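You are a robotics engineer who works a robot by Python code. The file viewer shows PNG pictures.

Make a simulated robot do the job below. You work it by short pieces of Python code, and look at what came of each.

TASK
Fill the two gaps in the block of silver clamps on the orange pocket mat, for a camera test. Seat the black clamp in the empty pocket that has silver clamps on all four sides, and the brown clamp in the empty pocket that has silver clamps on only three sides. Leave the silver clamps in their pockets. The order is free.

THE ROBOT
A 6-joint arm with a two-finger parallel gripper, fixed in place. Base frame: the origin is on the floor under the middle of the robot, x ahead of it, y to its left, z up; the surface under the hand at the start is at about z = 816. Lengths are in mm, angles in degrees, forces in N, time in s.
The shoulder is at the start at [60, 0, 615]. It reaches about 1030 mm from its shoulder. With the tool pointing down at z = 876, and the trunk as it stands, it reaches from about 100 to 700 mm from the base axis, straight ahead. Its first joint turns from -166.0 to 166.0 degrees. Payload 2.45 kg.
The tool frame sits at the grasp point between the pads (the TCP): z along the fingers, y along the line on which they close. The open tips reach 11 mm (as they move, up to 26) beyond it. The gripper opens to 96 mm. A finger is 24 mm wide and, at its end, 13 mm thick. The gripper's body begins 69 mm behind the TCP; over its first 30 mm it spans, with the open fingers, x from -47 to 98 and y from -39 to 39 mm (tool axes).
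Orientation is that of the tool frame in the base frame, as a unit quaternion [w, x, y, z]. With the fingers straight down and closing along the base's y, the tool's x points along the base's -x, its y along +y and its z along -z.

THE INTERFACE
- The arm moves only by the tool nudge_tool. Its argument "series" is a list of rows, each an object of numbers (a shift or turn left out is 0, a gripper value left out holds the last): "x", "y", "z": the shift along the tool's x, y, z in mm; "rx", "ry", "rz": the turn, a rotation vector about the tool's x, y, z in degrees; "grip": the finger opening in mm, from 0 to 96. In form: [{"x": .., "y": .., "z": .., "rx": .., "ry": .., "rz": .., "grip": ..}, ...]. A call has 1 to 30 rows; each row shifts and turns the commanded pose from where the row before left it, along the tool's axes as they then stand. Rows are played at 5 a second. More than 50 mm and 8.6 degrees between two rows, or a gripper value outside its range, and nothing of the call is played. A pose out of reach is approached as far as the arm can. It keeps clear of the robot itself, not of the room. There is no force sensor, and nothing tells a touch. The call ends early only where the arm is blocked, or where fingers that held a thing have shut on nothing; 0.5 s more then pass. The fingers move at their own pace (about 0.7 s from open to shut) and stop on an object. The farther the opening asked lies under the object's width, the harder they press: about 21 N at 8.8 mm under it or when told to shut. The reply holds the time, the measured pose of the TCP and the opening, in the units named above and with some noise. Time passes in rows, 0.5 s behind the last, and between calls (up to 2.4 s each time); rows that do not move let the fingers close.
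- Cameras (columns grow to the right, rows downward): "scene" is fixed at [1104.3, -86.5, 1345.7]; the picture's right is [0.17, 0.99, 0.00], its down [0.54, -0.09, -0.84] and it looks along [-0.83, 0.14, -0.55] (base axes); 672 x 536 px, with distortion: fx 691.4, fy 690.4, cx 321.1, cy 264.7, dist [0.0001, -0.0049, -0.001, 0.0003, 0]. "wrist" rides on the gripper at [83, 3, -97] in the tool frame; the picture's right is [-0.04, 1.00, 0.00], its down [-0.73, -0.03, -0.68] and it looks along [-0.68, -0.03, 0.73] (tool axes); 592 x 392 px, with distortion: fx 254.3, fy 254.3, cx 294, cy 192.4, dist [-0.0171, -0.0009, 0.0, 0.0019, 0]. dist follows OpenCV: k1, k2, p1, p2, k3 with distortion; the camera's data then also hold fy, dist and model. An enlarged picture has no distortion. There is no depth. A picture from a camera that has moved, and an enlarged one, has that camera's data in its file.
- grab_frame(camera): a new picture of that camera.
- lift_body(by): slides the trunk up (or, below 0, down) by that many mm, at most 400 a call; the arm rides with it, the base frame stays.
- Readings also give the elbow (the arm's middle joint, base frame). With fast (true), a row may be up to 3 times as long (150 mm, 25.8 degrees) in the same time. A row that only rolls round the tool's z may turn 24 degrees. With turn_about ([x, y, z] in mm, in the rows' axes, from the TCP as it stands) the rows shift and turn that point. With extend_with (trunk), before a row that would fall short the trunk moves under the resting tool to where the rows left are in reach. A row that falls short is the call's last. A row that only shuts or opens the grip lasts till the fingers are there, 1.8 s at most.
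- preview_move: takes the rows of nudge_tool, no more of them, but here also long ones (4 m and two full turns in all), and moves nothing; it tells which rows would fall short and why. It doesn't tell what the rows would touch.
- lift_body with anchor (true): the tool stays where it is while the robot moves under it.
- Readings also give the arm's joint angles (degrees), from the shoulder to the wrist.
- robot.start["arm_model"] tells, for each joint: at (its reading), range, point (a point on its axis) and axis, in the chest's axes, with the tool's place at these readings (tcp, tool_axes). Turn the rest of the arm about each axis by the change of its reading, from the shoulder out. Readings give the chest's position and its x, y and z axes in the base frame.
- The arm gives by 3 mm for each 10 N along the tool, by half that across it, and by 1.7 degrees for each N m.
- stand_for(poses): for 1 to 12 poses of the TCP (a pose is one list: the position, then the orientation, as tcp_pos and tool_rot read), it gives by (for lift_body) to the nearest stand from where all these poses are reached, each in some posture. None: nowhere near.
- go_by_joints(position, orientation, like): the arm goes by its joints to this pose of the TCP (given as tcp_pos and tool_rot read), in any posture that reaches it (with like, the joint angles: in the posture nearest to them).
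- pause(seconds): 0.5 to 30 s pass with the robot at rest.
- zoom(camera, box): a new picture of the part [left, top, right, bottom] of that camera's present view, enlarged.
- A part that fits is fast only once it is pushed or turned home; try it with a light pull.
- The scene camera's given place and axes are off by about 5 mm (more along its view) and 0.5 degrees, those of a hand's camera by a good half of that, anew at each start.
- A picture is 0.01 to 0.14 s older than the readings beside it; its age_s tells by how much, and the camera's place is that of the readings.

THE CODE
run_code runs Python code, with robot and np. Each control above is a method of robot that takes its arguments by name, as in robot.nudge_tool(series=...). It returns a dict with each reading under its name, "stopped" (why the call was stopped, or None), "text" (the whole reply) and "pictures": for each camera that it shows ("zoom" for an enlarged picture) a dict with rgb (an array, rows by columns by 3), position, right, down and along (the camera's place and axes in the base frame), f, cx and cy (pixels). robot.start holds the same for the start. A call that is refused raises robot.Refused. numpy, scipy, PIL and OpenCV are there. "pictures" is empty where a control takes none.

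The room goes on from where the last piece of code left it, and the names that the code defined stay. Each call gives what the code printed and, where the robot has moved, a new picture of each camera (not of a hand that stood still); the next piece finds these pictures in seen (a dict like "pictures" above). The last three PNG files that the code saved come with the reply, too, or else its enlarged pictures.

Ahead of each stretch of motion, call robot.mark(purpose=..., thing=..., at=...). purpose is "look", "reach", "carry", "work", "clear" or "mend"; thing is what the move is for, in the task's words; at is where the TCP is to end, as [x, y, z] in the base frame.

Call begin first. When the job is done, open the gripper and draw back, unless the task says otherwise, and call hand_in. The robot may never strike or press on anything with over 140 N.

Request:
begin()

```text
The code runs in /workdir/runs/start0.
clock: 0.0
tcp_pos: [377.1, 245.8, 995.9]
tool_rot: [0.001, 0.001, 1.0, 0.001]
finger_gap: 96.3
joint angles: [-37.8, 3.4, 0.0, 63.1, 0.0, 113.4, 37.9]
elbow: [111.9, 41.9, 1030.4]
trunk travel left (down, up): [-150.0, 0.0]
chest position: [0.1, 0.1, 615.0]
chest axes: [[1.0, -0.0002, 0.0], [0.0002, 1.0, -0.0002], [0.0, 0.0002, 1.0]]
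at 0 s; pictures: scene, wrist
```

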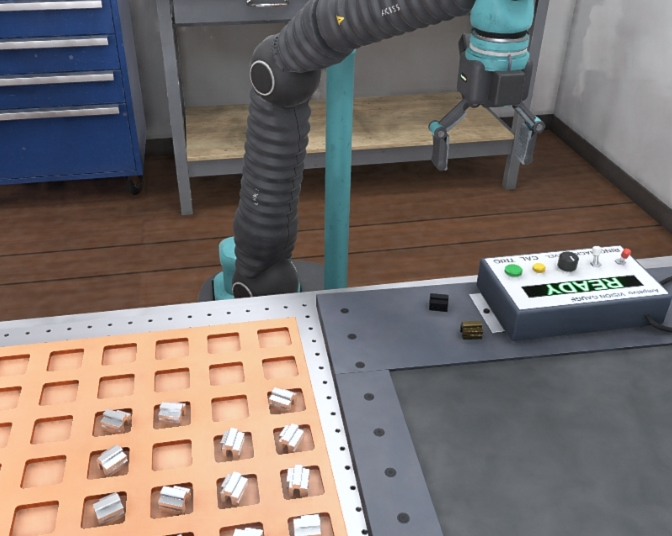

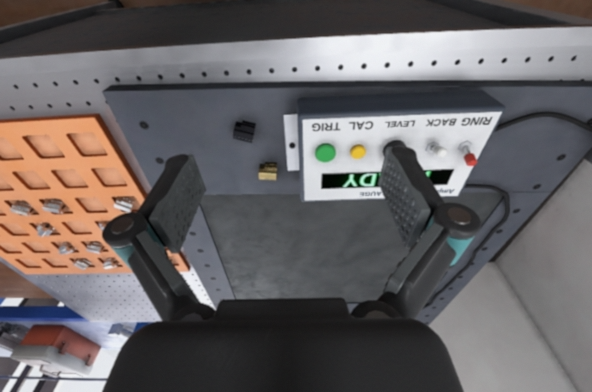

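```python
print(robot.start.keys())
print(robot.start['text'])
print(robot.start['arm_model'])
for k,p in robot.start['pictures'].items():
    print(k,{a:b for a,b in p.items() if a!='rgb'})
from PIL import Image
z1=robot.zoom(camera='scene',box=[410,275,510,355])
z2=robot.zoom(camera='scene',box=[70,350,340,536])
z3=robot.zoom(camera='wrist',box=[205,105,315,195])
for z in (z1,z2,z3):
    print({a:(b if a!='rgb' else b.shape) for a,b in z['pictures']['zoom'].items()})
```

```text
dict_keys(['stopped', 'text', 'clock', 'tcp_pos', 'tool_rot', 'finger_gap', 'joint angles', 'elbow', 'trunk travel left (down, up)', 'chest position', 'chest axes', 'pictures', 'arm_model'])
clock: 0.0
tcp_pos: [377.1, 245.8, 995.9]
tool_rot: [0.001, 0.001, 1.0, 0.001]
finger_gap: 96.3
joint angles: [-37.8, 3.4, 0.0, 63.1, 0.0, 113.4, 37.9]
elbow: [111.9, 41.9, 1030.4]
trunk travel left (down, up): [-150.0, 0.0]
chest position: [0.1, 0.1, 615.0]
chest axes: [[1.0, -0.0002, 0.0], [0.0002, 1.0, -0.0002], [0.0, 0.0002, 1.0]]
{'at': [-37.82, 3.41, 0.0, 63.07, -0.01, 113.41, 37.88], 'range': [[-164.0, 164.0], [-84.0, 118.0], [0.0, 0.0], [2.0, 147.0], [-164.0, 164.0], [-115.0, 115.0], [-172.0, 172.0]], 'point': [[60.0, -0.1, -174.9], [60.0, -0.1, 0.1], [65.8, 4.4, 124.7], [111.1, 39.5, 413.0], [187.5, 98.7, 498.7], [376.6, 245.5, 603.0], [376.7, 245.6, 533.0]], 'axis': [[0.0, 0.0002, -1.0], [-0.6131, 0.79, 0.0001], [0.0, 0.0, 0.0], [-0.6131, 0.79, 0.0001], [0.7243, 0.5621, 0.3993], [-0.6131, 0.79, -0.0001], [0.0017, 0.0012, -1.0]], 'slides': [False, False, False, False, False, False, False], 'tcp': [377.0, 245.8, 381.4], 'tool_axes': [[-1.0, 0.0011, -0.0017], [0.0011, 1.0, 0.0012], [0.0017, 0.0012, -1.0]]}
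scene {'position': array([1104.3,  -86.5, 1345.7]), 'right': array([0.172 , 0.9851, 0.    ]), 'down': array([ 0.538 , -0.094 , -0.8377]), 'along': array([-0.8252,  0.1441, -0.5462]), 'f': 691.4, 'cx': 321.1, 'cy': 264.7, 'fy': 690.4, 'dist': array([ 0.0001, -0.0049, -0.001 ,  0.0003,  0.    ]), 'model': 'radial', 'age_s': 0.112}
wrist {'position': array([ 293.6,  248.7, 1091.2]), 'right': array([0.0414, 0.9991, 0.0027]), 'down': array([ 0.732 , -0.0321,  0.6805]), 'along': array([ 0.6801, -0.0262, -0.7327]), 'f': 254.3, 'cx': 294.0, 'cy': 192.4, 'fy': 254.3, 'dist': array([-0.0171, -0.0009,  0.    ,  0.0019,  0.    ]), 'model': 'radial', 'age_s': 0.113}
{'position': array([1104.3,  -86.5, 1345.7]), 'right': array([0.172 , 0.9851, 0.    ]), 'down': array([ 0.538 , -0.094 , -0.8377]), 'along': array([-0.8252,  0.1441, -0.5462]), 'f': 4636.4, 'cx': -595.6, 'cy': -69.5, 'age_s': 0.112, 'rgb': (538, 672, 3)}
{'position': array([1104.3,  -86.5, 1345.7]), 'right': array([0.172 , 0.9851, 0.    ]), 'down': array([ 0.538 , -0.094 , -0.8377]), 'along': array([-0.8252,  0.1441, -0.5462]), 'f': 1718.2, 'cx': 625.0, 'cy': -165.7, 'age_s': 0.112, 'rgb': (538, 672, 3)}
{'position': array([ 293.6,  248.7, 1091.2]), 'right': array([0.0414, 0.9991, 0.0027]), 'down': array([ 0.732 , -0.0321,  0.6805]), 'along': array([ 0.6801, -0.0262, -0.7327]), 'f': 1103.8, 'cx': 444.7, 'cy': 381.2, 'age_s': 0.113, 'rgb': (393, 592, 3)}
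at 0 s; pictures: 002_zoom.png, 003_zoom.png, 004_zoom.png
```

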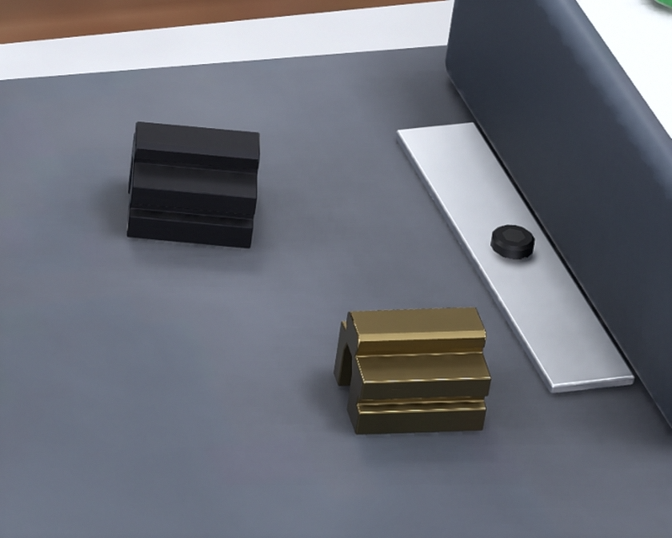

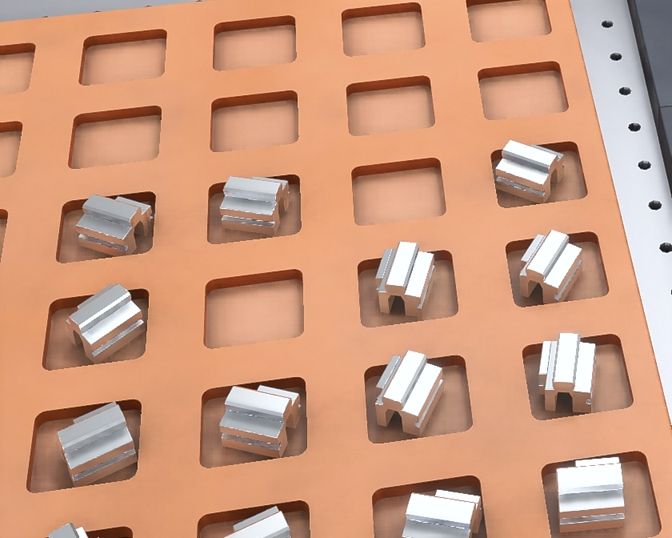

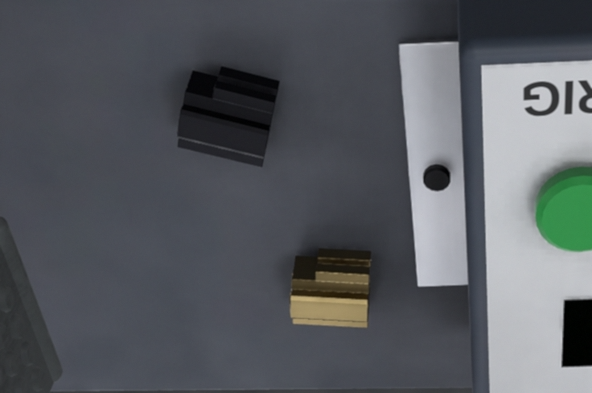

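```python
import cv2
from scipy.spatial.transform import Rotation as Rot
def ray(p,u,v):
    if 'dist' in p and p['dist'] is not None:
        K=np.array([[p['f'],0,p['cx']],[0,p.get('fy',p['f']),p['cy']],[0,0,1]])
        x,y=cv2.undistortPoints(np.array([[[u,v]]],float),K,np.array(p['dist'],float))[0,0]
    else:
        x=(u-p['cx'])/p['f'];y=(v-p['cy'])/p['f']
    d=np.array(p['along'])+x*np.array(p['right'])+y*np.array(p['down'])
    return np.array(p['position'],float),d/np.linalg.norm(d)
def onz(p,u,v,z):
    o,d=ray(p,u,v);return o+d*(z-o[2])/d[2]
def proj(p,P):
    P=np.atleast_2d(np.array(P,float))-np.array(p['position'])
    c=np.stack([P@p['right'],P@p['down'],P@p['along']],1)
    K=np.array([[p['f'],0,p['cx']],[0,p.get('fy',p['f']),p['cy']],[0,0,1]])
    return cv2.projectPoints(c,np.zeros(3),np.zeros(3),K,np.array(p.get('dist',np.zeros(5)),float))[0][:,0]
def tri(obs):
    A=np.zeros((3,3));b=np.zeros(3);R=[]
    for p,u,v in obs:
        o,d=ray(p,u,v);M=np.eye(3)-np.outer(d,d);A+=M;b+=M@o;R.append((o,M))
    X=np.linalg.solve(A,b)
    return X,[round(float(np.linalg.norm(M@(X-o))),2) for o,M in R]
def Z(cam,box): return robot.zoom(camera=cam,box=box)['pictures']['zoom']
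np.set_printoptions(precision=1,suppress=True)
S0=robot.start['pictures']['scene'];W0=robot.start['pictures']['wrist']
p1,p2,p3=[z['pictures']['zoom'] for z in (z1,z2,z3)]
p4=Z('wrist',[0,150,190,290])
p5=Z('wrist',[225,112,265,152])
p6=Z('wrist',[248,152,288,192])
print(tri([(p1,512,235),(p3,436.5,177)]))
print(tri([(p1,398,131),(p3,399.5,44)]))
print(tri([(p1,552,386),(p3,417.5,286)]))
```

```text
(array([459.5, 237.8, 827.7]), [2.62, 2.62])
(array([421.1, 230. , 825.2]), [2.7, 2.7])
(array([499.7, 230.1, 824.8]), [2.63, 2.63])
at 0 s; pictures: 005_zoom.png, 006_zoom.png, 007_zoom.png
```

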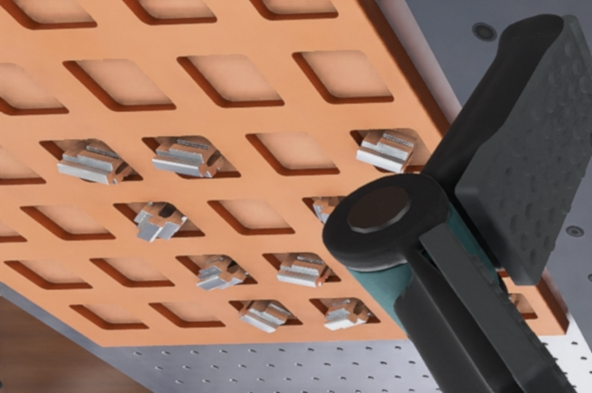

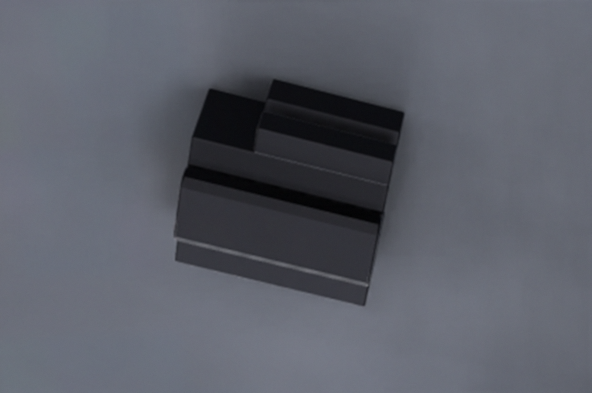

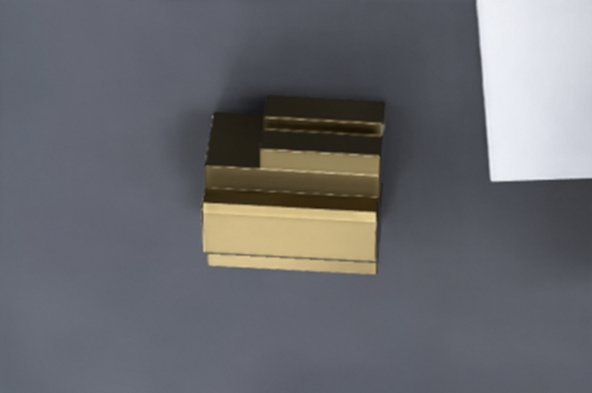

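```python
p7=Z('scene',[140,385,260,481])
p8=Z('scene',[420,287,458,317])
p9=Z('scene',[453,315,491,345])
```

```text
at 0 s; pictures: 008_zoom.png, 009_zoom.png, 010_zoom.png
```

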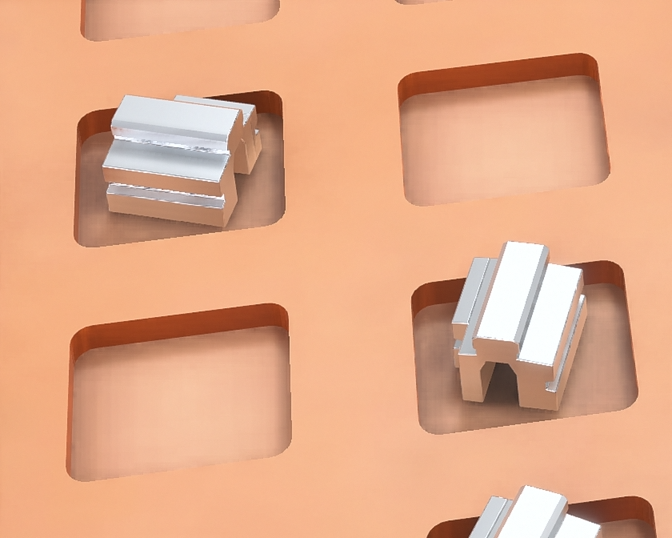

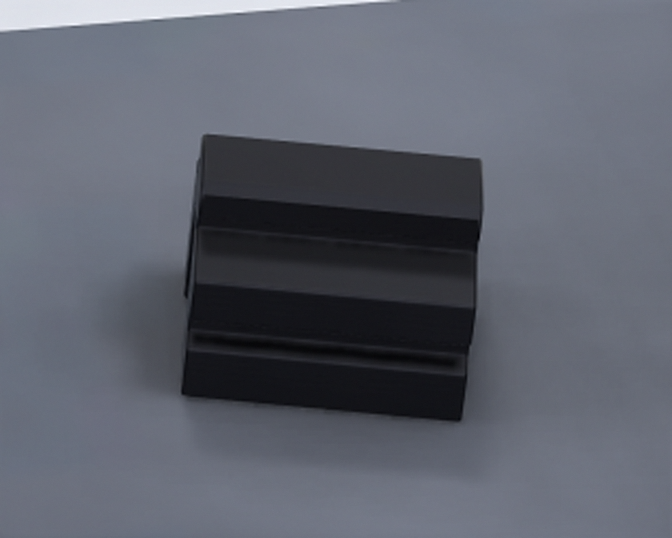

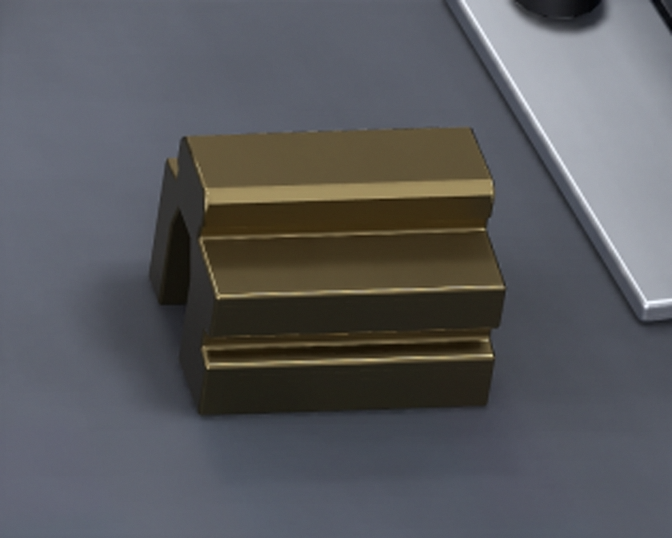

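```python
print('brown top')
for a,b in [((187,137),(204,214)),((471,127),(376,223)),((205,189),(204,251)),((492,180),(375,260)),((217,297),(208,265)),((504,287),(375,273))]:
    print(tri([(p9,*a),(p6,*b)]))
print('black top')
for a,b in [((204,134),(183,187)),((481,159),(377,232)),((202,183),(175,235)),((482,209),(368,283)),((194,283),(176,260)),((476,309),(365,305))]:
    print(tri([(p8,*a),(p5,*b)]))
print('pockets')
for a,b in [((398,191),(293,154)),((254,309),(251,218)),((522,91),(343,77)),((390,105),(231,81)),((254,121),(119,86))]:
    print(tri([(p2,*a),(p4,*b)]))
for z in (816,820,824,828,832):
    print(z,[onz(p7,u,v,z) for u,v in [(397,74),(597,51),(612,183),(405,208)]],[onz(p7,u,v,z) for u,v in [(70,328),(289,301),(292,453),(65,484)]])
```

```text
brown top
(array([491.6, 193.8, 839.9]), [2.89, 2.89])
(array([494. , 215.9, 840. ]), [2.65, 2.65])
(array([497.9, 192.9, 839.8]), [2.83, 2.83])
(array([500.4, 215.3, 839.8]), [2.63, 2.63])
(array([504.7, 192.1, 834.5]), [2.78, 2.78])
(array([507. , 214.4, 834.5]), [2.63, 2.63])
black top
(array([430.3, 173.8, 840.2]), [3.14, 3.14])
(array([437.1, 195.2, 840.1]), [2.81, 2.81])
(array([436.5, 171.7, 839.9]), [3.06, 3.06])
(array([443.7, 193.1, 840. ]), [2.85, 2.85])
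(array([442.9, 169.5, 834.6]), [3.09, 3.09])
(array([450. , 191.1, 834.6]), [2.89, 2.89])
pockets
(array([564.5, -87.7, 814.2]), [3.86, 3.86])
(array([ 620. , -148.2,  814.4]), [3.68, 3.68])
(array([509.6, -27.6, 814. ]), [3.62, 3.62])
(array([509.7, -87.9, 814.2]), [3.97, 3.97])
(array([ 510.5, -148.8,  814.5]), [4.01, 4.01])
816 [array([ 544.5, -109.8,  816. ]), array([544.9, -71.1, 816. ]), array([580.6, -71.2, 816. ]), array([ 580.3, -109.8,  816. ])] [array([ 599.5, -170.4,  816. ]), array([ 599.8, -131.5,  816. ]), array([ 635.1, -131.6,  816. ]), array([ 635.2, -170.2,  816. ])]
820 [array([ 548.8, -109.6,  820. ]), array([549.1, -71.2, 820. ]), array([584.6, -71.3, 820. ]), array([ 584.3, -109.6,  820. ])] [array([ 603.3, -169.8,  820. ]), array([ 603.6, -131.1,  820. ]), array([ 638.7, -131.2,  820. ]), array([ 638.8, -169.6,  820. ])]
824 [array([ 553. , -109.5,  824. ]), array([553.3, -71.3, 824. ]), array([588.5, -71.5, 824. ]), array([ 588.2, -109.4,  824. ])] [array([ 607.1, -169.1,  824. ]), array([ 607.4, -130.8,  824. ]), array([ 642.2, -130.9,  824. ]), array([ 642.3, -168.9,  824. ])]
828 [array([ 557.2, -109.3,  828. ]), array([557.5, -71.4, 828. ]), array([592.5, -71.6, 828. ]), array([ 592.2, -109.2,  828. ])] [array([ 610.9, -168.5,  828. ]), array([ 611.2, -130.4,  828. ]), array([ 645.8, -130.5,  828. ]), array([ 645.9, -168.3,  828. ])]
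832 [array([ 561.4, -109.1,  832. ]), array([561.8, -71.5, 832. ]), array([596.4, -71.7, 832. ]), array([ 596.2, -109.1,  832. ])] [array([ 614.7, -167.9,  832. ]), array([ 615. , -130.1,  832. ]), array([ 649.3, -130.2,  832. ]), array([ 649.4, -167.7,  832. ])]
at 0 s; pictures: none, as the robot has not moved
```

```python
p10=Z('scene',[415,70,555,182])
p11=Z('scene',[455,235,595,347])
p12=Z('wrist',[270,90,400,210])
```

```text
at 0 s; pictures: 011_zoom.png, 012_zoom.png, 013_zoom.png
```

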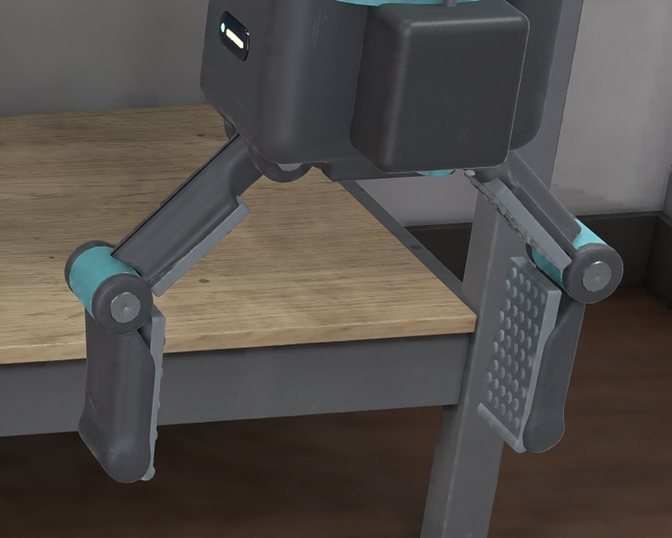

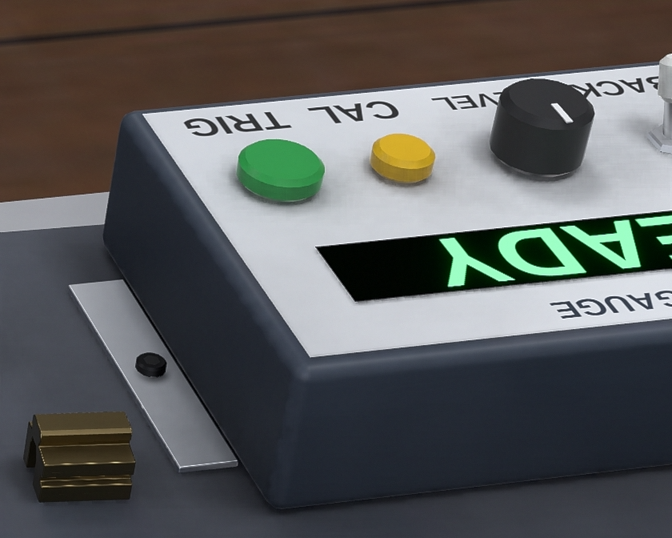

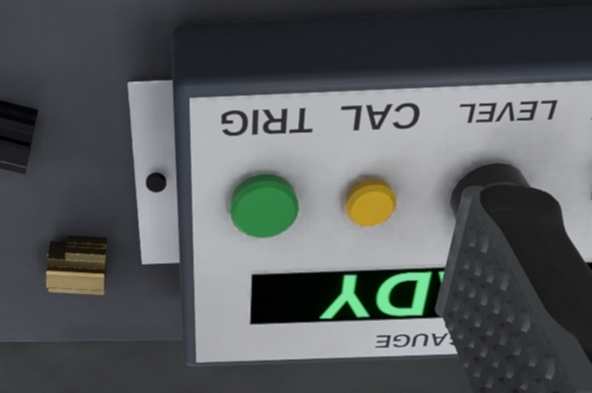

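```python
for a,b in [((143,114),(189.5,98)),((310,357),(197,362)),((316,247),(251,275)),((356,301),(251,324))]:
    print(tri([(p11,*a),(p12,*b)]))
def onx(p,u,v,x):
    o,d=ray(p,u,v);return o+d*(x-o[0])/d[0]
for nm,uv in [('kL',(124,306)),('kR',(597,276)),('tipL',(148,479)),('tipR',(520,451)),('padL top',(165,318)),('padR top',(548,290))]:
    print(nm,onx(p10,*uv,377.1+12))
print('brown foot',onx(p9,199,414,504.7),onx(p9,487,405,507))
print('black foot',onx(p8,181,394,442.9),onx(p8,461,420,450))
print(onz(W0,294,86,822),onz(W0,105,91,822))
```

```text
(array([406. , 250.4, 868.6]), [2.25, 2.25])
(array([514.3, 251.2, 867.7]), [2.41, 2.41])
(array([472.2, 270.4, 868.7]), [2.09, 2.09])
(array([495.2, 271.1, 868.3]), [2.22, 2.22])
kL [ 389.1  178.4 1036.8]
kR [ 389.1  299.5 1036.1]
tipL [389.1 189.1 990.4]
tipR [389.1 287.2 990.2]
padL top [ 389.1  189.1 1033. ]
padR top [ 389.1  287.2 1033.3]
brown foot [504.7 188.9 823.5] [507.  211.7 823. ]
black foot [442.9 166.1 824.3] [450.  187.8 824.1]
[392.2 245.2 822. ] [387.4  43.8 822. ]
at 0 s; pictures: none, as the robot has not moved
```

```python
p13=Z('wrist',[90,140,230,260])
p14=Z('wrist',[360,135,500,255])
p15=Z('scene',[425,112,550,182])
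```

```text
at 0 s; pictures: 014_zoom.png, 015_zoom.png, 016_zoom.png
```

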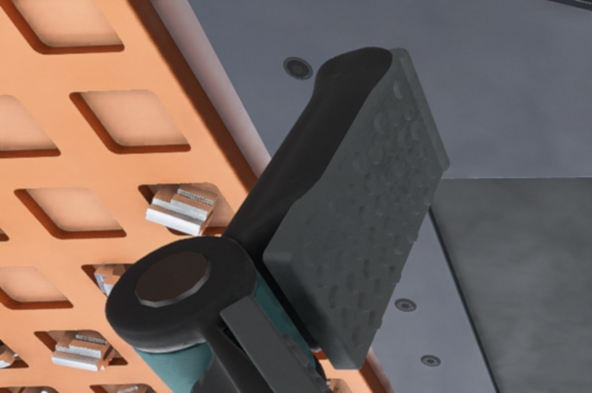

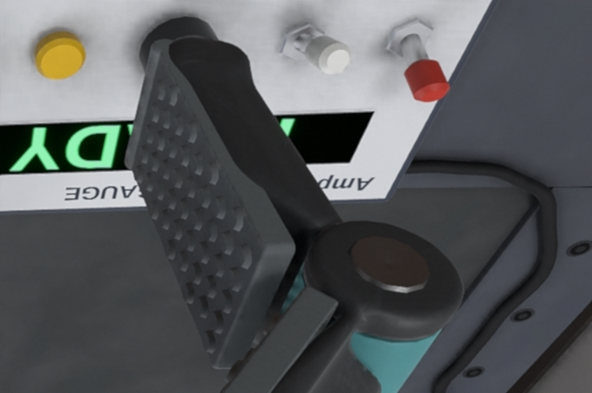

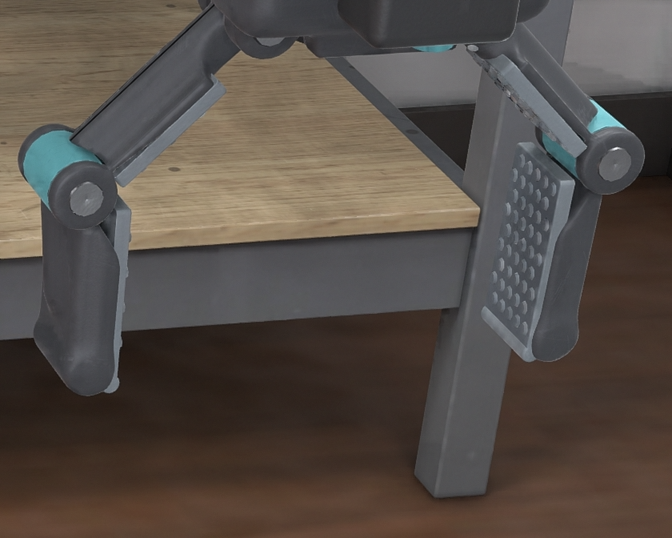

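```python
from scipy.optimize import least_squares
def RofQ(q): return Rot.from_quat([q[1],q[2],q[3],q[0]]).as_matrix()
def corr(p,d):
    C=np.stack([p['right'],p['down'],p['along']],1).astype(float)
    C2=C@Rot.from_rotvec(np.radians(d[3:6])).as_matrix()
    q=dict(p);q['position']=np.array(p['position'])+C@d[:3]
    q['right'],q['down'],q['along']=C2.T
    return q
def iss(p): return abs(p['position'][0]-1104.3)<1
OBS={}
def add(n,*o): OBS.setdefault(n,[]).extend(o)
for i,(a,b) in enumerate([((187,137),(204,214)),((471,127),(376,223)),((205,189),(204,251)),((492,180),(375,260)),((217,297),(208,265)),((504,287),(375,273))]): add(f'br{i}',(p9,*a),(p6,*b))
for i,(a,b) in enumerate([((204,134),(183,187)),((481,159),(377,232)),((202,183),(175,235)),((482,209),(368,283)),((194,283),(176,260)),((476,309),(365,305))]): add(f'bk{i}',(p8,*a),(p5,*b))
for n,(a,b) in zip(['pkB','pkA','pk2','pk3','pk4'],[((398,191),(293,154)),((254,309),(251,218)),((522,91),(343,77)),((390,105),(231,81)),((254,121),(119,86))]): add(n,(p2,*a),(p4,*b))
for i,(a,b) in enumerate([((143,114),(189.5,98)),((310,357),(197,362)),((316,247),(251,275)),((356,301),(251,324))]): add(f'box{i}',(p11,*a),(p12,*b))
add('bra0',(p1,398,131),(p3,399.5,44));add('bra1',(p1,552,386),(p3,417.5,286))
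T0=np.array(robot.start['tcp_pos']);R0=RofQ(robot.start['tool_rot'])
GOBS=[(p15,86,200,'k',-1,-1),(p15,615,164,'k',-1,1),(p13,172,276,'k',1,-1),(p14,391,262,'k',1,1),
      (p15,116,391,'t',-1,-1),(p15,526,361,'t',-1,1),(p15,483,317,'t',1,1),(p13,405,49,'t',1,-1),(p13,450,163,'t',-1,-1),(p14,156,40,'t',1,1),(p14,124,160,'t',-1,1)]
def angres(p,u,v,X):
    o,d=ray(p,u,v);w=X-o;w/=np.linalg.norm(w);e=w-d
    return [e@p['right'],e@p['down']]
def BA():
    global DS,DW,PT
    names=list(OBS)
    x0=np.concatenate([np.zeros(12),[13,60,-35,11,48,11]]+[tri(OBS[n])[0] for n in names])
    def f(x):
        ds,dw,g=x[:6],x[6:12],x[12:18];X=dict(zip(names,x[18:].reshape(-1,3)))
        cache={}
        def cp(p):
            if id(p) not in cache: cache[id(p)]=corr(p,ds if iss(p) else dw)
            return cache[id(p)]
        r=list(ds/np.array([4,4,7,.4,.4,.4]))+list(dw/np.array([2.2,2.2,4,.25,.25,.25]))
        for n in names:
            for p,u,v in OBS[n]:
                r+=[e/(0.0004 if iss(p) else 0.0015) for e in angres(cp(p),u,v,X[n])]
        for p,u,v,k,sx,sy in GOBS:
            a=(g[:3] if k=='k' else g[3:])*[sx,sy,1]
            r+=[e/(0.0007 if iss(p) else 0.004) for e in angres(cp(p),u,v,T0+R0@a)]
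        r+=[(g[5]-11)/.7,(g[4]-48.3)/.7,(g[3]-11.3)/1]
        for grp in (['pkB','pkA','pk2','pk3','pk4'],['bra0','bra1'],['box0','box1'],['br0','br1','br2','br3','bk0','bk1','bk2','bk3']):
            zz=np.array([X[n][2] for n in grp]);r+=list((zz-zz.mean())/.2)
        return np.array(r)
    s=least_squares(f,x0)
    DS,DW=s.x[:6],s.x[6:12];PT=dict(zip(names,s.x[18:].reshape(-1,3)))
    sd=np.sqrt(np.diag(np.linalg.inv(s.jac.T@s.jac)))
    print('cost',2*s.cost,len(s.fun)-len(s.x));print('DS',np.round(DS,2).tolist(),'DW',np.round(DW,2).tolist(),'g',s.x[12:18])
    for i,n in enumerate(names): print(n,PT[n],sd[18+3*i:21+3*i])
def C(p): return corr(p,DS if iss(p) else DW)
BA()
print('feet',onx(C(p9),199,414,PT['br4'][0]),onx(C(p8),181,394,PT['bk4'][0]))
```

```text
cost 8.455644508752583 59
DS [3.07, 1.57, -0.47, -0.26, 0.27, -0.27] DW [2.52, 1.08, 0.59, 0.16, -0.11, 0.11] g [ 13.7  60.6 -36.   12.   48.4  11. ]
br0 [495.5 197.6 836.6] [1.1 0.7 1.3]
br1 [498.  220.  836.6] [1.1 0.7 1.3]
br2 [501.9 196.8 836.6] [1.1 0.7 1.3]
br3 [504.5 219.2 836.6] [1.1 0.7 1.3]
br4 [508.6 196.  831.3] [1.2 0.7 1.4]
br5 [511.1 218.4 831.3] [1.2 0.7 1.4]
bk0 [433.6 177.7 836.6] [0.8 0.7 1.3]
bk1 [440.6 199.2 836.6] [0.8 0.6 1.3]
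bk2 [440.  175.5 836.5] [0.8 0.7 1.3]
bk3 [447.3 197.1 836.6] [0.9 0.7 1.3]
bk4 [446.3 173.4 831.1] [0.9 0.8 1.4]
bk5 [453.5 195.1 831.1] [0.9 0.7 1.4]
pkB [566.6 -84.1 811. ] [1.8 2.3 1.7]
pkA [ 622.  -144.6  811. ] [2.2 2.7 1.7]
pk2 [512.1 -23.8 811. ] [1.5 1.9 1.7]
pk3 [511.7 -84.2 811. ] [1.6 2.3 1.7]
pk4 [ 512.1 -145.1  811. ] [1.8 2.7 1.7]
box0 [409.6 254.9 864.7] [0.6 0.5 1.2]
box1 [518.8 255.1 864.7] [1.2 0.6 1.2]
box2 [476.6 274.8 865.4] [0.9 0.6 1.2]
box3 [499.7 275.3 865.2] [1.  0.6 1.2]
bra0 [424.6 234.4 821.3] [0.8 0.6 1.5]
bra1 [503.8 234.3 821.4] [1.1 0.7 1.5]
feet [508.6 196.  819.6] [446.3 173.3 819.7]
at 0 s; pictures: none, as the robot has not moved
```

```python
RD=np.diag([-1.,1,-1])
def Ryaw(a): return Rot.from_euler('z',a,degrees=True).as_matrix()@RD
CMD={'p':T0.copy(),'R':R0.copy(),'g':96.}
def rows_for(poses,grips=None):
    p,R=CMD['p'].copy(),CMD['R'].copy();rows=[]
    for i,(q,Q) in enumerate(poses):
        d=R.T@(q-p);rv=np.degrees(Rot.from_matrix(R.T@Q).as_rotvec())
        row=dict(zip(['x','y','z','rx','ry','rz'],[float(v) for v in (*d,*rv)]))
        if grips is not None and grips[i] is not None: row['grip']=float(grips[i])
        rows.append(row);p,R=q,Q
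    return rows
def ease(n):
    t=np.arange(1,n+1)/n;return .5-.5*np.cos(np.pi*t)
def line(p,yaw,n):
    p=np.array(p,float);rv=Rot.from_matrix(CMD['R'].T@Ryaw(yaw)).as_rotvec()
    return [(CMD['p']+s*(p-CMD['p']),CMD['R']@Rot.from_rotvec(s*rv).as_matrix()) for s in ease(n)]
def play(poses,grips=None):
    r=robot.nudge_tool(series=rows_for(poses,grips))
    CMD['p'],CMD['R']=poses[-1][0].copy(),poses[-1][1].copy()
    print(r['text']);print('stopped',r['stopped'],'cmd',CMD['p'],'rot err',np.round(np.degrees(Rot.from_matrix(RofQ(r['tool_rot'])@CMD['R'].T).as_rotvec()),2).tolist())
    return r
tgt=[440.4,187.4,888]
poses=line(tgt,-18.3,7)
grips=[96-(96-38)*s for s in np.linspace(0,1,7)[1:]]+[None]
print(robot.preview_move(series=rows_for(poses,grips))['text'])
robot.mark(purpose='reach',thing='black clamp',at=[440.4,187.4,853.5])
r1=play(poses,grips)
print(r1['pictures'].keys())
```

```text
every row is in reach
clock: 1.9
tcp_pos: [440.5, 189.6, 887.2]
tool_rot: [0.0, 0.159, 0.987, -0.002]
finger_gap: 38.4
joint angles: [-26.5, 0.9, 0.0, 83.2, -0.2, 95.9, 44.8]
elbow: [103.1, 19.8, 1026.0]
joints allow a turn about the tool's z of: [120.0, -210.0]
trunk travel left (down, up): [-150.0, 0.0]
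chest position: [0.1, 0.1, 615.0]
chest axes: [[1.0, 0.0, 0.0], [0.0, 1.0, -0.0002], [0.0, 0.0002, 1.0]]
stopped None cmd [440.4 187.4 888. ] rot err [-0.23, 0.04, -0.0]
dict_keys([])
at 2 s; pictures: scene, wrist
```

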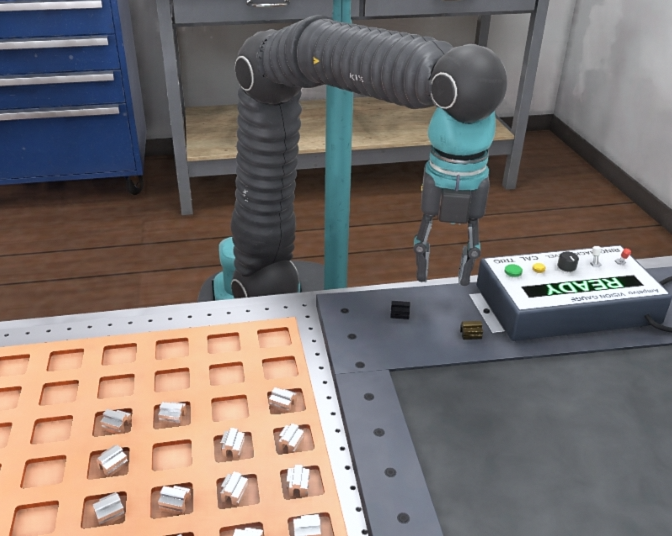

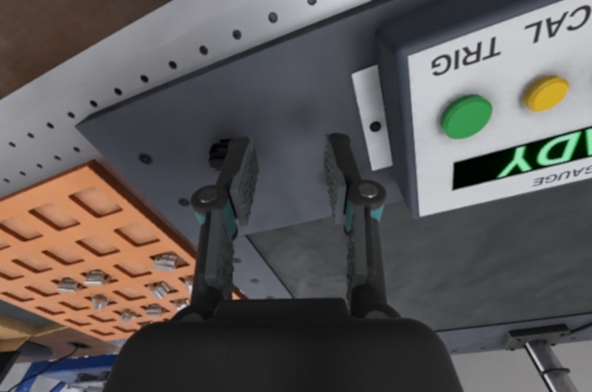

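```python
S1=seen['scene'];W1=seen['wrist']
q1=Z('scene',[381,294,419,324])
q2=Z('scene',[380,235,510,339])
zz=robot.zoom(camera='wrist',box=[185,120,275,180]);q3=zz['pictures']['zoom']
print(zz['text'])
print({a:b for a,b in W1.items() if a!='rgb'})
```

```text
6.50 times; it has an f, cx and cy of its own
{'position': array([361.8, 218.5, 984.4]), 'right': array([ 0.4,  0.9, -0. ]), 'down': array([ 0.7, -0.3,  0.7]), 'along': array([ 0.6, -0.2, -0.7]), 'f': 254.3, 'cx': 294.0, 'cy': 192.4, 'fy': 254.3, 'dist': array([-0., -0.,  0.,  0.,  0.]), 'model': 'radial', 'age_s': 0.117}
at 2 s; pictures: 020_zoom.png, 021_zoom.png, 022_zoom.png
```

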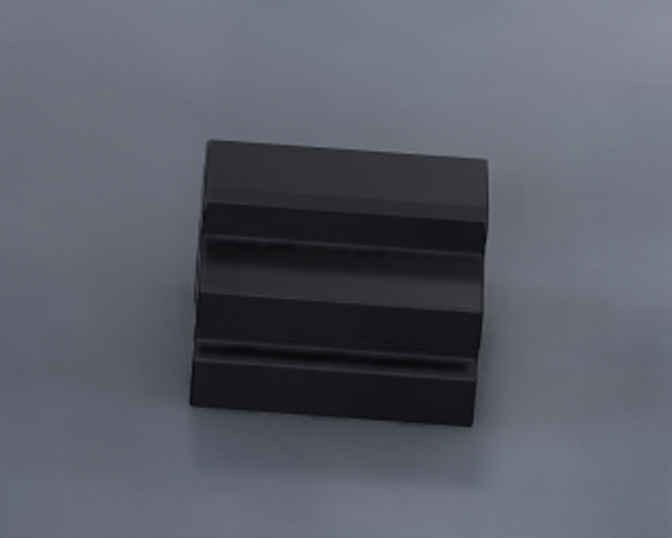

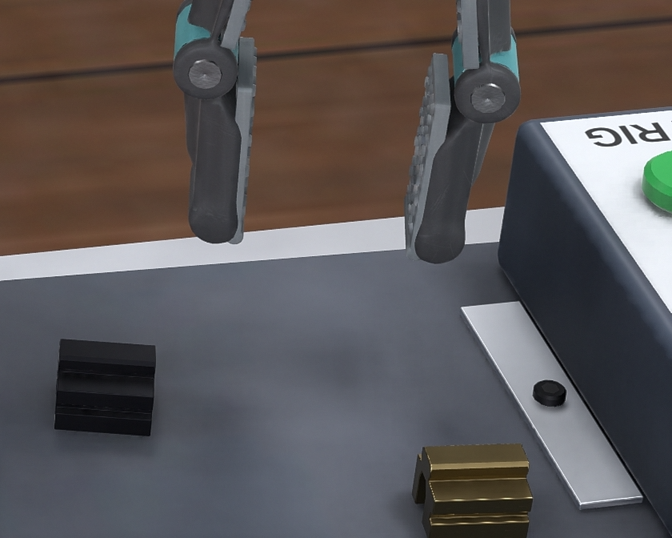

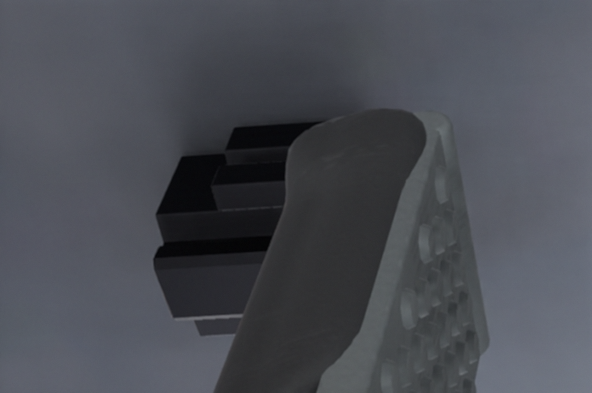

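```python
for uv in [(208,139),(487,159),(206,190),(489,210)]: print(onz(C(q1),*uv,836.6))
for uv in [(199,291),(483,312)]: print(onz(C(q1),*uv,831.1))
print('wrist',onz(C(q3),156,270,836.6),onz(C(q3),174,317,836.6),onz(C(q3),200,335,831.1))
q4=Z('wrist',[335,40,515,230])
q5=Z('wrist',[10,190,200,340])
q6=Z('wrist',[60,90,210,220])
print(q4['position'],W1['position'],q3['position'])
```

```text
[440.7 125.5 836.6]
[447.1 147.2 836.6]
[447.4 123.5 836.6]
[453.8 145.4 836.6]
[453.5 121.7 831.1]
[460.  143.6 831.1]
wrist [441.8 124.9 836.6] [448.  123.2 836.6] [454.5 120.9 831.1]
[361.8 218.5 984.4] [361.8 218.5 984.4] [361.8 218.5 984.4]
at 2 s; pictures: 023_zoom.png, 024_zoom.png, 025_zoom.png
```

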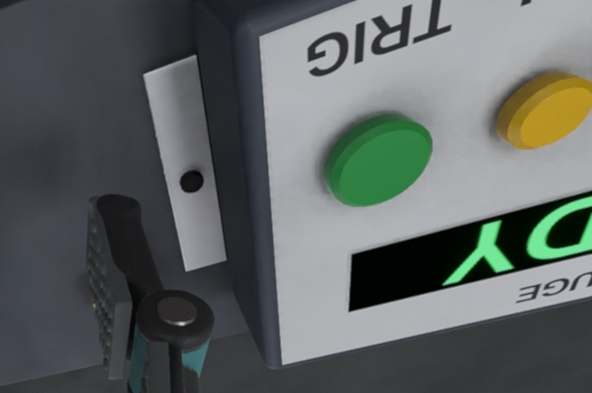

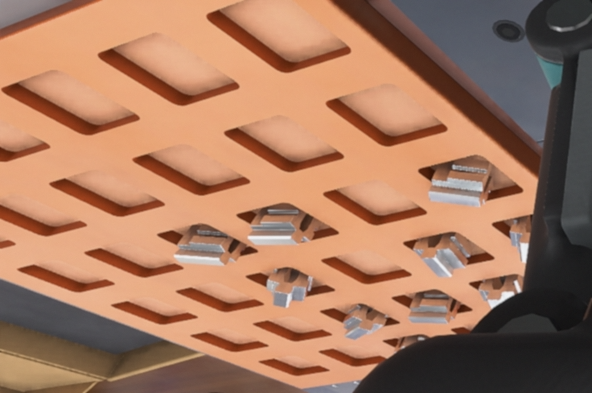

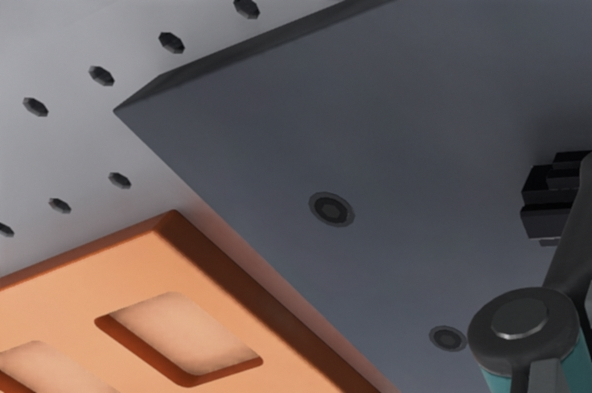

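```python
CT=R0.T@(W0['position']-T0); CR=R0.T@np.stack([W0['right'],W0['down'],W0['along']],1)
def toolof(p):
    R=np.stack([p['right'],p['down'],p['along']],1)@CR.T
    return p['position']-R@CT,R
print(CT,toolof(W1)[0])
for n in ['bra0','bra1','box0','box1','box2','box3']: print(n,proj(C(q4),PT[n]))
for n in ['pkB','pkA','pk2','pk3','pk4']: print(n,proj(C(q5),PT[n]))
for n,uv in zip(['bra0','bra1','box0','box1','box2','box3'],[(143,74),(185.5,271),(259.5,36),(282,364),(352,255),(348.5,311.5)]): add(n,(q4,*uv))
for n,uv in zip(['pkB','pkA','pk2','pk3','pk4'],[(375,202),(367,266),(387,116),(284,144),(192,169)]): add(n,(q5,*uv))
add('nb2',(q1,206,190),(q3,174,317));add('nb4',(q1,199,291),(q3,200,335))
BA()
T1,R1=toolof(W1)
def ontool(p,u,v,T,R,axis,val):
    o,d=ray(C(p),u,v);o=R.T@(o-T);d=R.T@d;return o+d*(val-o[axis])/d[axis]
print('knuckles',ontool(q2,205,74,T1,R1,0,-13.7),ontool(q2,488,98,T1,R1,0,-13.7),ontool(q4,177,309,T1,R1,0,13.7),ontool(q6,519,317,T1,R1,0,13.7))
```

```text
[ 83.3   2.9 -95.5] [440.1 189.1 889.2]
bra0 [[143.1  72.7]]
bra1 [[184.9 269.1]]
box0 [[258.1  35.4]]
box1 [[281. 362.]]
box2 [[349.1 253.2]]
box3 [[347.5 309. ]]
pkB [[374.7 200.7]]
pkA [[366.5 265.9]]
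pk2 [[387.1 113.7]]
pk3 [[283.6 141.7]]
pk4 [[190.7 168.3]]
cost 12.737822840064375 83
DS [3.82, 1.14, 1.62, -0.25, 0.24, -0.23] DW [2.7, 0.7, 1.23, 0.0, -0.2, 0.04] g [ 13.7  60.4 -35.8  11.9  48.2  11. ]
br0 [495.6 197.4 837.4] [0.7 0.5 1. ]
br1 [498.1 219.7 837.4] [0.7 0.5 1. ]
br2 [502.  196.6 837.4] [0.7 0.5 1. ]
br3 [504.6 218.9 837.4] [0.7 0.5 1. ]
br4 [508.7 195.7 832.2] [0.7 0.5 1. ]
br5 [511.2 218.1 832.2] [0.7 0.5 1. ]
bk0 [433.9 177.6 837.4] [0.6 0.5 1. ]
bk1 [440.9 199.  837.4] [0.6 0.4 1. ]
bk2 [440.2 175.4 837.4] [0.6 0.5 1. ]
bk3 [447.5 196.9 837.4] [0.6 0.4 1. ]
bk4 [446.5 173.3 831.9] [0.6 0.5 1. ]
bk5 [453.8 194.9 831.9] [0.6 0.4 1. ]
pkB [566.8 -83.4 812.6] [1.2 1.1 1.1]
pkA [ 622.  -143.7  812.5] [1.4 1.3 1.1]
pk2 [512.6 -23.4 812.5] [0.9 1.  1.1]
pk3 [512.2 -83.5 812.6] [1.  1.2 1.1]
pk4 [ 512.5 -144.1  812.5] [1.1 1.4 1.1]
box0 [409.8 254.5 865.4] [0.4 0.3 0.9]
box1 [518.8 254.8 865.4] [0.7 0.4 0.9]
box2 [476.6 274.5 866.1] [0.5 0.4 0.9]
box3 [499.8 274.8 865.9] [0.6 0.4 0.9]
bra0 [424.9 233.9 822.2] [0.5 0.3 1. ]
bra1 [504.  233.9 822.3] [0.6 0.4 1. ]
nb2 [447.8 123.6 837.5] [0.6 0.5 1. ]
nb4 [454.1 121.6 832.3] [0.6 0.5 1. ]
knuckles [-13.7 -32.1 -21.1] [-13.7  31.8 -21.1] [ 13.7  31.7 -20.8] [ 13.7 -32.  -21.3]
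at 2 s; pictures: none, as the robot has not moved
```

```python
a=onz(C(p7),500,61,812.5);print(a,onx(C(p7),500,85,a[0]))
a=onz(C(p7),180,315,812.5);print(a,onx(C(p7),181,339,a[0]))
print([onz(C(p7),u,v,812.5) for u,v in [(397,74),(597,51),(612,183),(405,208)]],[onz(C(p7),u,v,812.5) for u,v in [(70,328),(289,301),(292,453),(65,484)]])
pts=np.array([onz(C(q1),*uv,837.4) for uv in [(208,139),(487,159),(206,190),(489,210)]]);print(pts,pts.mean(0))
d=pts[1]+pts[3]-pts[0]-pts[2];print(np.degrees(np.arctan2(d[0],d[1])))
print('feet',onx(C(q1),191,405,PT['nb4'][0]))
print('rear rail',onz(C(q3),234,127,820.5),onz(C(q3),181,156,820.5))
q7=Z('scene',[381,294,419,324])
q8=Z('scene',[205,415,320,505])
```

```text
[548.5 -82.7 812.5] [548.5 -83.1 806.2]
[ 603.7 -143.6  812.5] [ 603.7 -144.1  806.3]
[array([ 548.8, -102.6,  812.5]), array([549. , -63.9, 812.5]), array([584.4, -64.1, 812.5]), array([ 584.3, -102.6,  812.5])] [array([ 603.5, -163.1,  812.5]), array([ 603.6, -124.2,  812.5]), array([ 638.8, -124.4,  812.5]), array([ 639. , -162.9,  812.5])]
[[440.8 125.5 837.4]
 [447.3 147.2 837.4]
 [447.6 123.6 837.4]
 [454.  145.4 837.4]] [447.4 135.4 837.4]
16.435713749563945
feet [454.1 121.7 820.8]
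rear rail [436.8 133.9 820.5] [438.  126.2 820.5]
at 2 s; pictures: 026_zoom.png, 027_zoom.png
```

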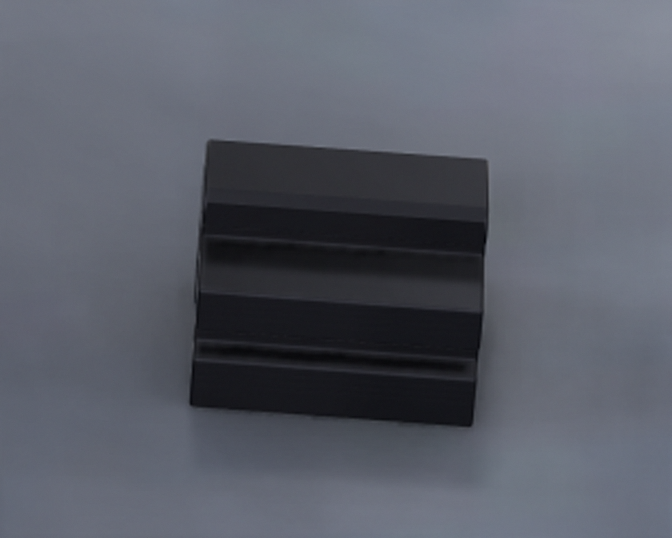

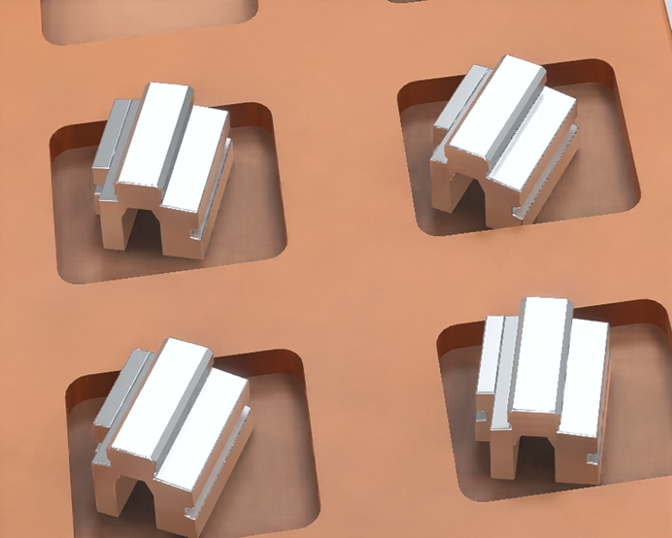

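```python
def bez(ctrl,yaw,n,yawspan=(0,1)):
    from math import comb
    P=np.array([CMD['p']]+[np.array(c,float) for c in ctrl]);k=len(P)-1
    t=np.linspace(0,1,400);B=sum(comb(k,i)*((1-t)**(k-i)*t**i)[:,None]*P[i] for i in range(k+1))
    L=np.concatenate([[0],np.cumsum(np.linalg.norm(np.diff(B,axis=0),axis=1))]);L/=L[-1]
    rv=Rot.from_matrix(CMD['R'].T@Ryaw(yaw)).as_rotvec();out=[]
    for s in ease(n):
        w=np.clip((s-yawspan[0])/(yawspan[1]-yawspan[0]),0,1)
        out.append((np.array([np.interp(s,L,B[:,j]) for j in range(3)]),CMD['R']@Rot.from_rotvec(w*rv).as_matrix()))
    return out
poses=bez([[447.2,135.4,888],[447.2,135.4,872]],-16.4,5)
for p,_ in poses: print(p)
robot.mark(purpose='reach',thing='black clamp',at=[447.2,135.4,855])
r2=play(poses)
```

```text
[441.1 181.8 888. ]
[443.  167.3 887.2]
[445.3 149.5 884.3]
[447.  137.1 877.2]
[447.2 135.4 872. ]
clock: 3.4
tcp_pos: [446.8, 136.6, 873.3]
tool_rot: [0.0, 0.143, 0.99, -0.001]
finger_gap: 38.4
joint angles: [-19.4, -1.5, 0.0, 88.2, 0.0, 93.3, 35.7]
elbow: [87.3, 7.7, 1031.6]
joints allow a turn about the tool's z of: [130.0, -200.0]
trunk travel left (down, up): [-150.0, 0.0]
chest position: [0.1, 0.1, 615.0]
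chest axes: [[1.0, 0.0, 0.0], [0.0, 1.0, -0.0001], [0.0, 0.0001, 1.0]]
stopped None cmd [447.2 135.4 872. ] rot err [-0.11, 0.02, -0.04]
at 3 s; pictures: scene, wrist
```

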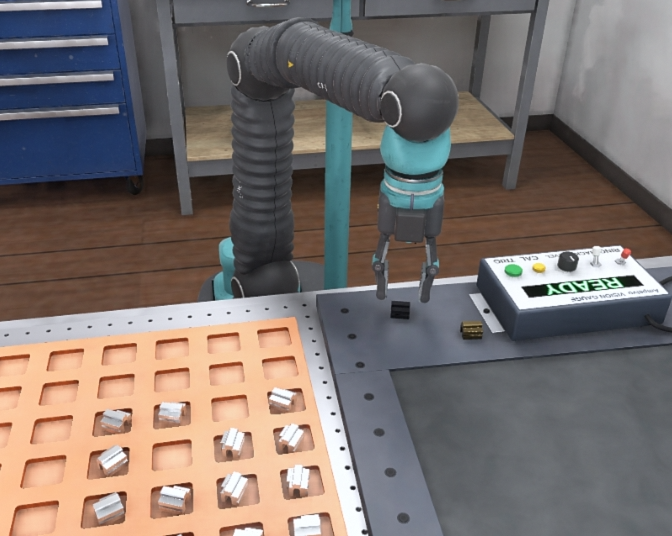

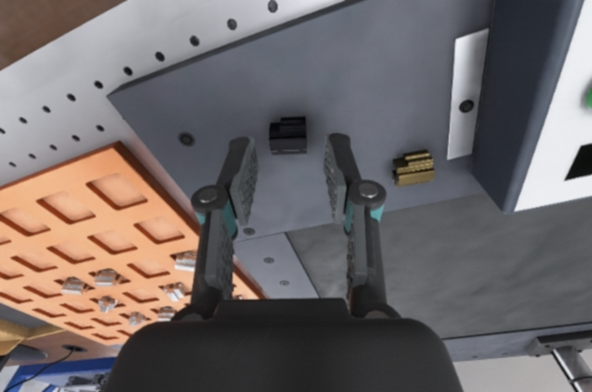

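```python
W2=seen['wrist'];T2,R2=toolof(W2);print(T2,W2['position'])
s1=Z('scene',[360,255,445,323])
s2=Z('wrist',[225,105,355,191])
s3=Z('wrist',[380,140,450,195])
```

```text
[447.2 137.1 874.6] [368.2 163.4 970.1]
at 3 s; pictures: 030_zoom.png, 031_zoom.png, 032_zoom.png
```

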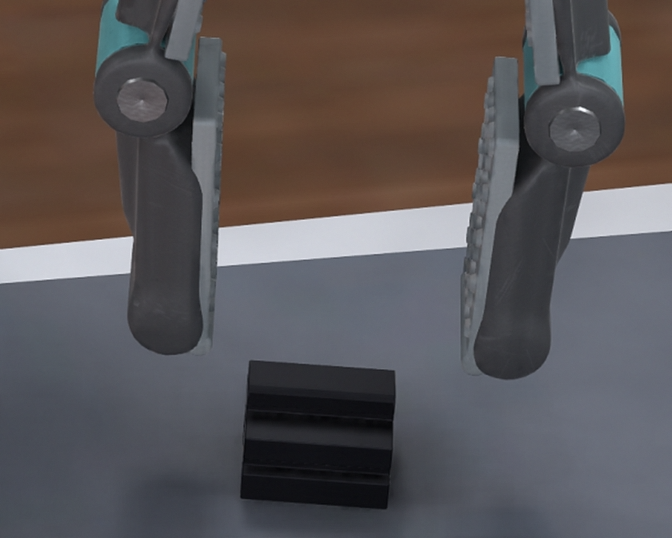

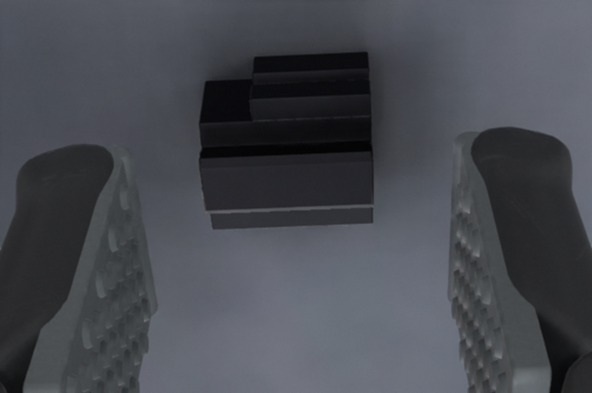

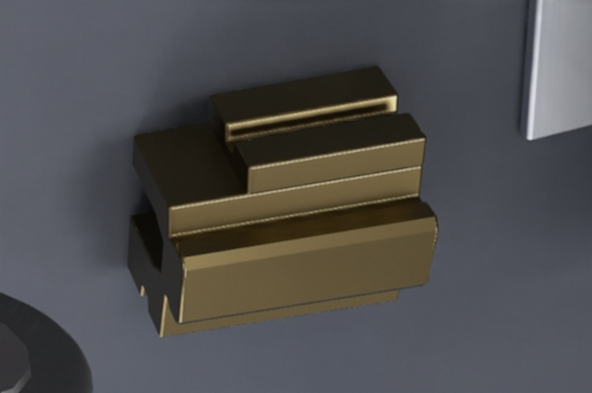

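```python
def trit(obs,T,R):
    X,e=tri([(C(p),u,v) for p,u,v in obs]);return X,R.T@(X-T),e
for a,b in [((249,360),(200,165)),((394,370),(372,159)),((248,385),(205,210)),((395,395),(373,204)),((244,438),(212,228)),((392,449),(373,223))]:
    print(trit([(s1,*a),(s2,*b)],T2,R2))
print('tips')
for a,b in [((210,352),(157,306)),((464,374),(448,295))]:
    print(trit([(s1,*a),(s2,*b)],T2,R2))
print('kn',ontool(s1,142,100,T2,R2,0,-13.7),ontool(s1,574,128,T2,R2,0,-13.7))
print('rail foot',[R2.T@(onz(C(s2),*uv,820.7)-T2) for uv in [(254,57),(367,52),(205,81)]])
print('brown',proj(C(s3),[PT['br%d'%i] for i in range(6)]))
```

```text
(array([441.4, 125.2, 837.7]), array([  2.2, -13.1,  36.9]), [0.02, 0.02])
(array([447.8, 146.9, 837.7]), array([ 2.2,  9.5, 36.9]), [0.01, 0.01])
(array([448. , 123.3, 837.9]), array([ -4.6, -13.1,  36.7]), [0.02, 0.02])
(array([454.3, 145.1, 837.9]), array([-4.6,  9.6, 36.7]), [0.04, 0.04])
(array([454.2, 121.3, 832.5]), array([-11.2, -13.2,  42.1]), [0.01, 0.01])
(array([460.8, 143.2, 832.5]), array([-11.3,   9.7,  42.1]), [0.03, 0.03])
tips
(array([453.2, 115.1, 849. ]), array([-12. , -19.4,  25.5]), [0.07, 0.07])
(array([464.4, 152.1, 848.4]), array([-12.3,  19.2,  26.1]), [0.18, 0.18])
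kn [-13.7 -32.  -21. ] [-13.7  31.6 -21.1]
rail foot [array([ 8.7, -6.1, 53.9]), array([ 8.8,  9.5, 53.9]), array([  5.4, -13.3,  53.9])]
brown [[183.5 266.2]
 [434.6 226. ]
 [178.2 316.3]
 [423.9 278.4]
 [158.  332.5]
 [391.8 295.4]]
at 3 s; pictures: none, as the robot has not moved
```

```python
g=CMD['p']+CMD['R']@np.array([-1.1,-1.2,0]);g[2]=853.2
poses=line(g,-16.4,3);poses+=[poses[-1]]
robot.mark(purpose='reach',thing='black clamp',at=g.tolist())
r3=play(poses,[None]*3+[12.5])
s4=Z('scene',[360,265,445,333])
s5=Z('wrist',[225,105,355,191])
```

```text
clock: 5.2
tcp_pos: [446.6, 133.8, 854.0]
tool_rot: [0.0, 0.142, 0.99, 0.0]
finger_gap: 23.4
joint angles: [-19.1, -1.9, 0.0, 91.3, 0.1, 90.6, 35.3]
elbow: [84.0, 11.3, 1031.3]
joints allow a turn about the tool's z of: [130.0, -200.0]
trunk travel left (down, up): [-150.0, 0.0]
chest position: [0.1, 0.1, 615.0]
chest axes: [[1.0, 0.0, 0.0], [0.0, 1.0, -0.0001], [0.0, 0.0001, 1.0]]
stopped None cmd [447.9 133.9 853.2] rot err [-0.0, -0.0, 0.07]
at 5 s; pictures: scene, wrist, 034_zoom.png, 035_zoom.png
```

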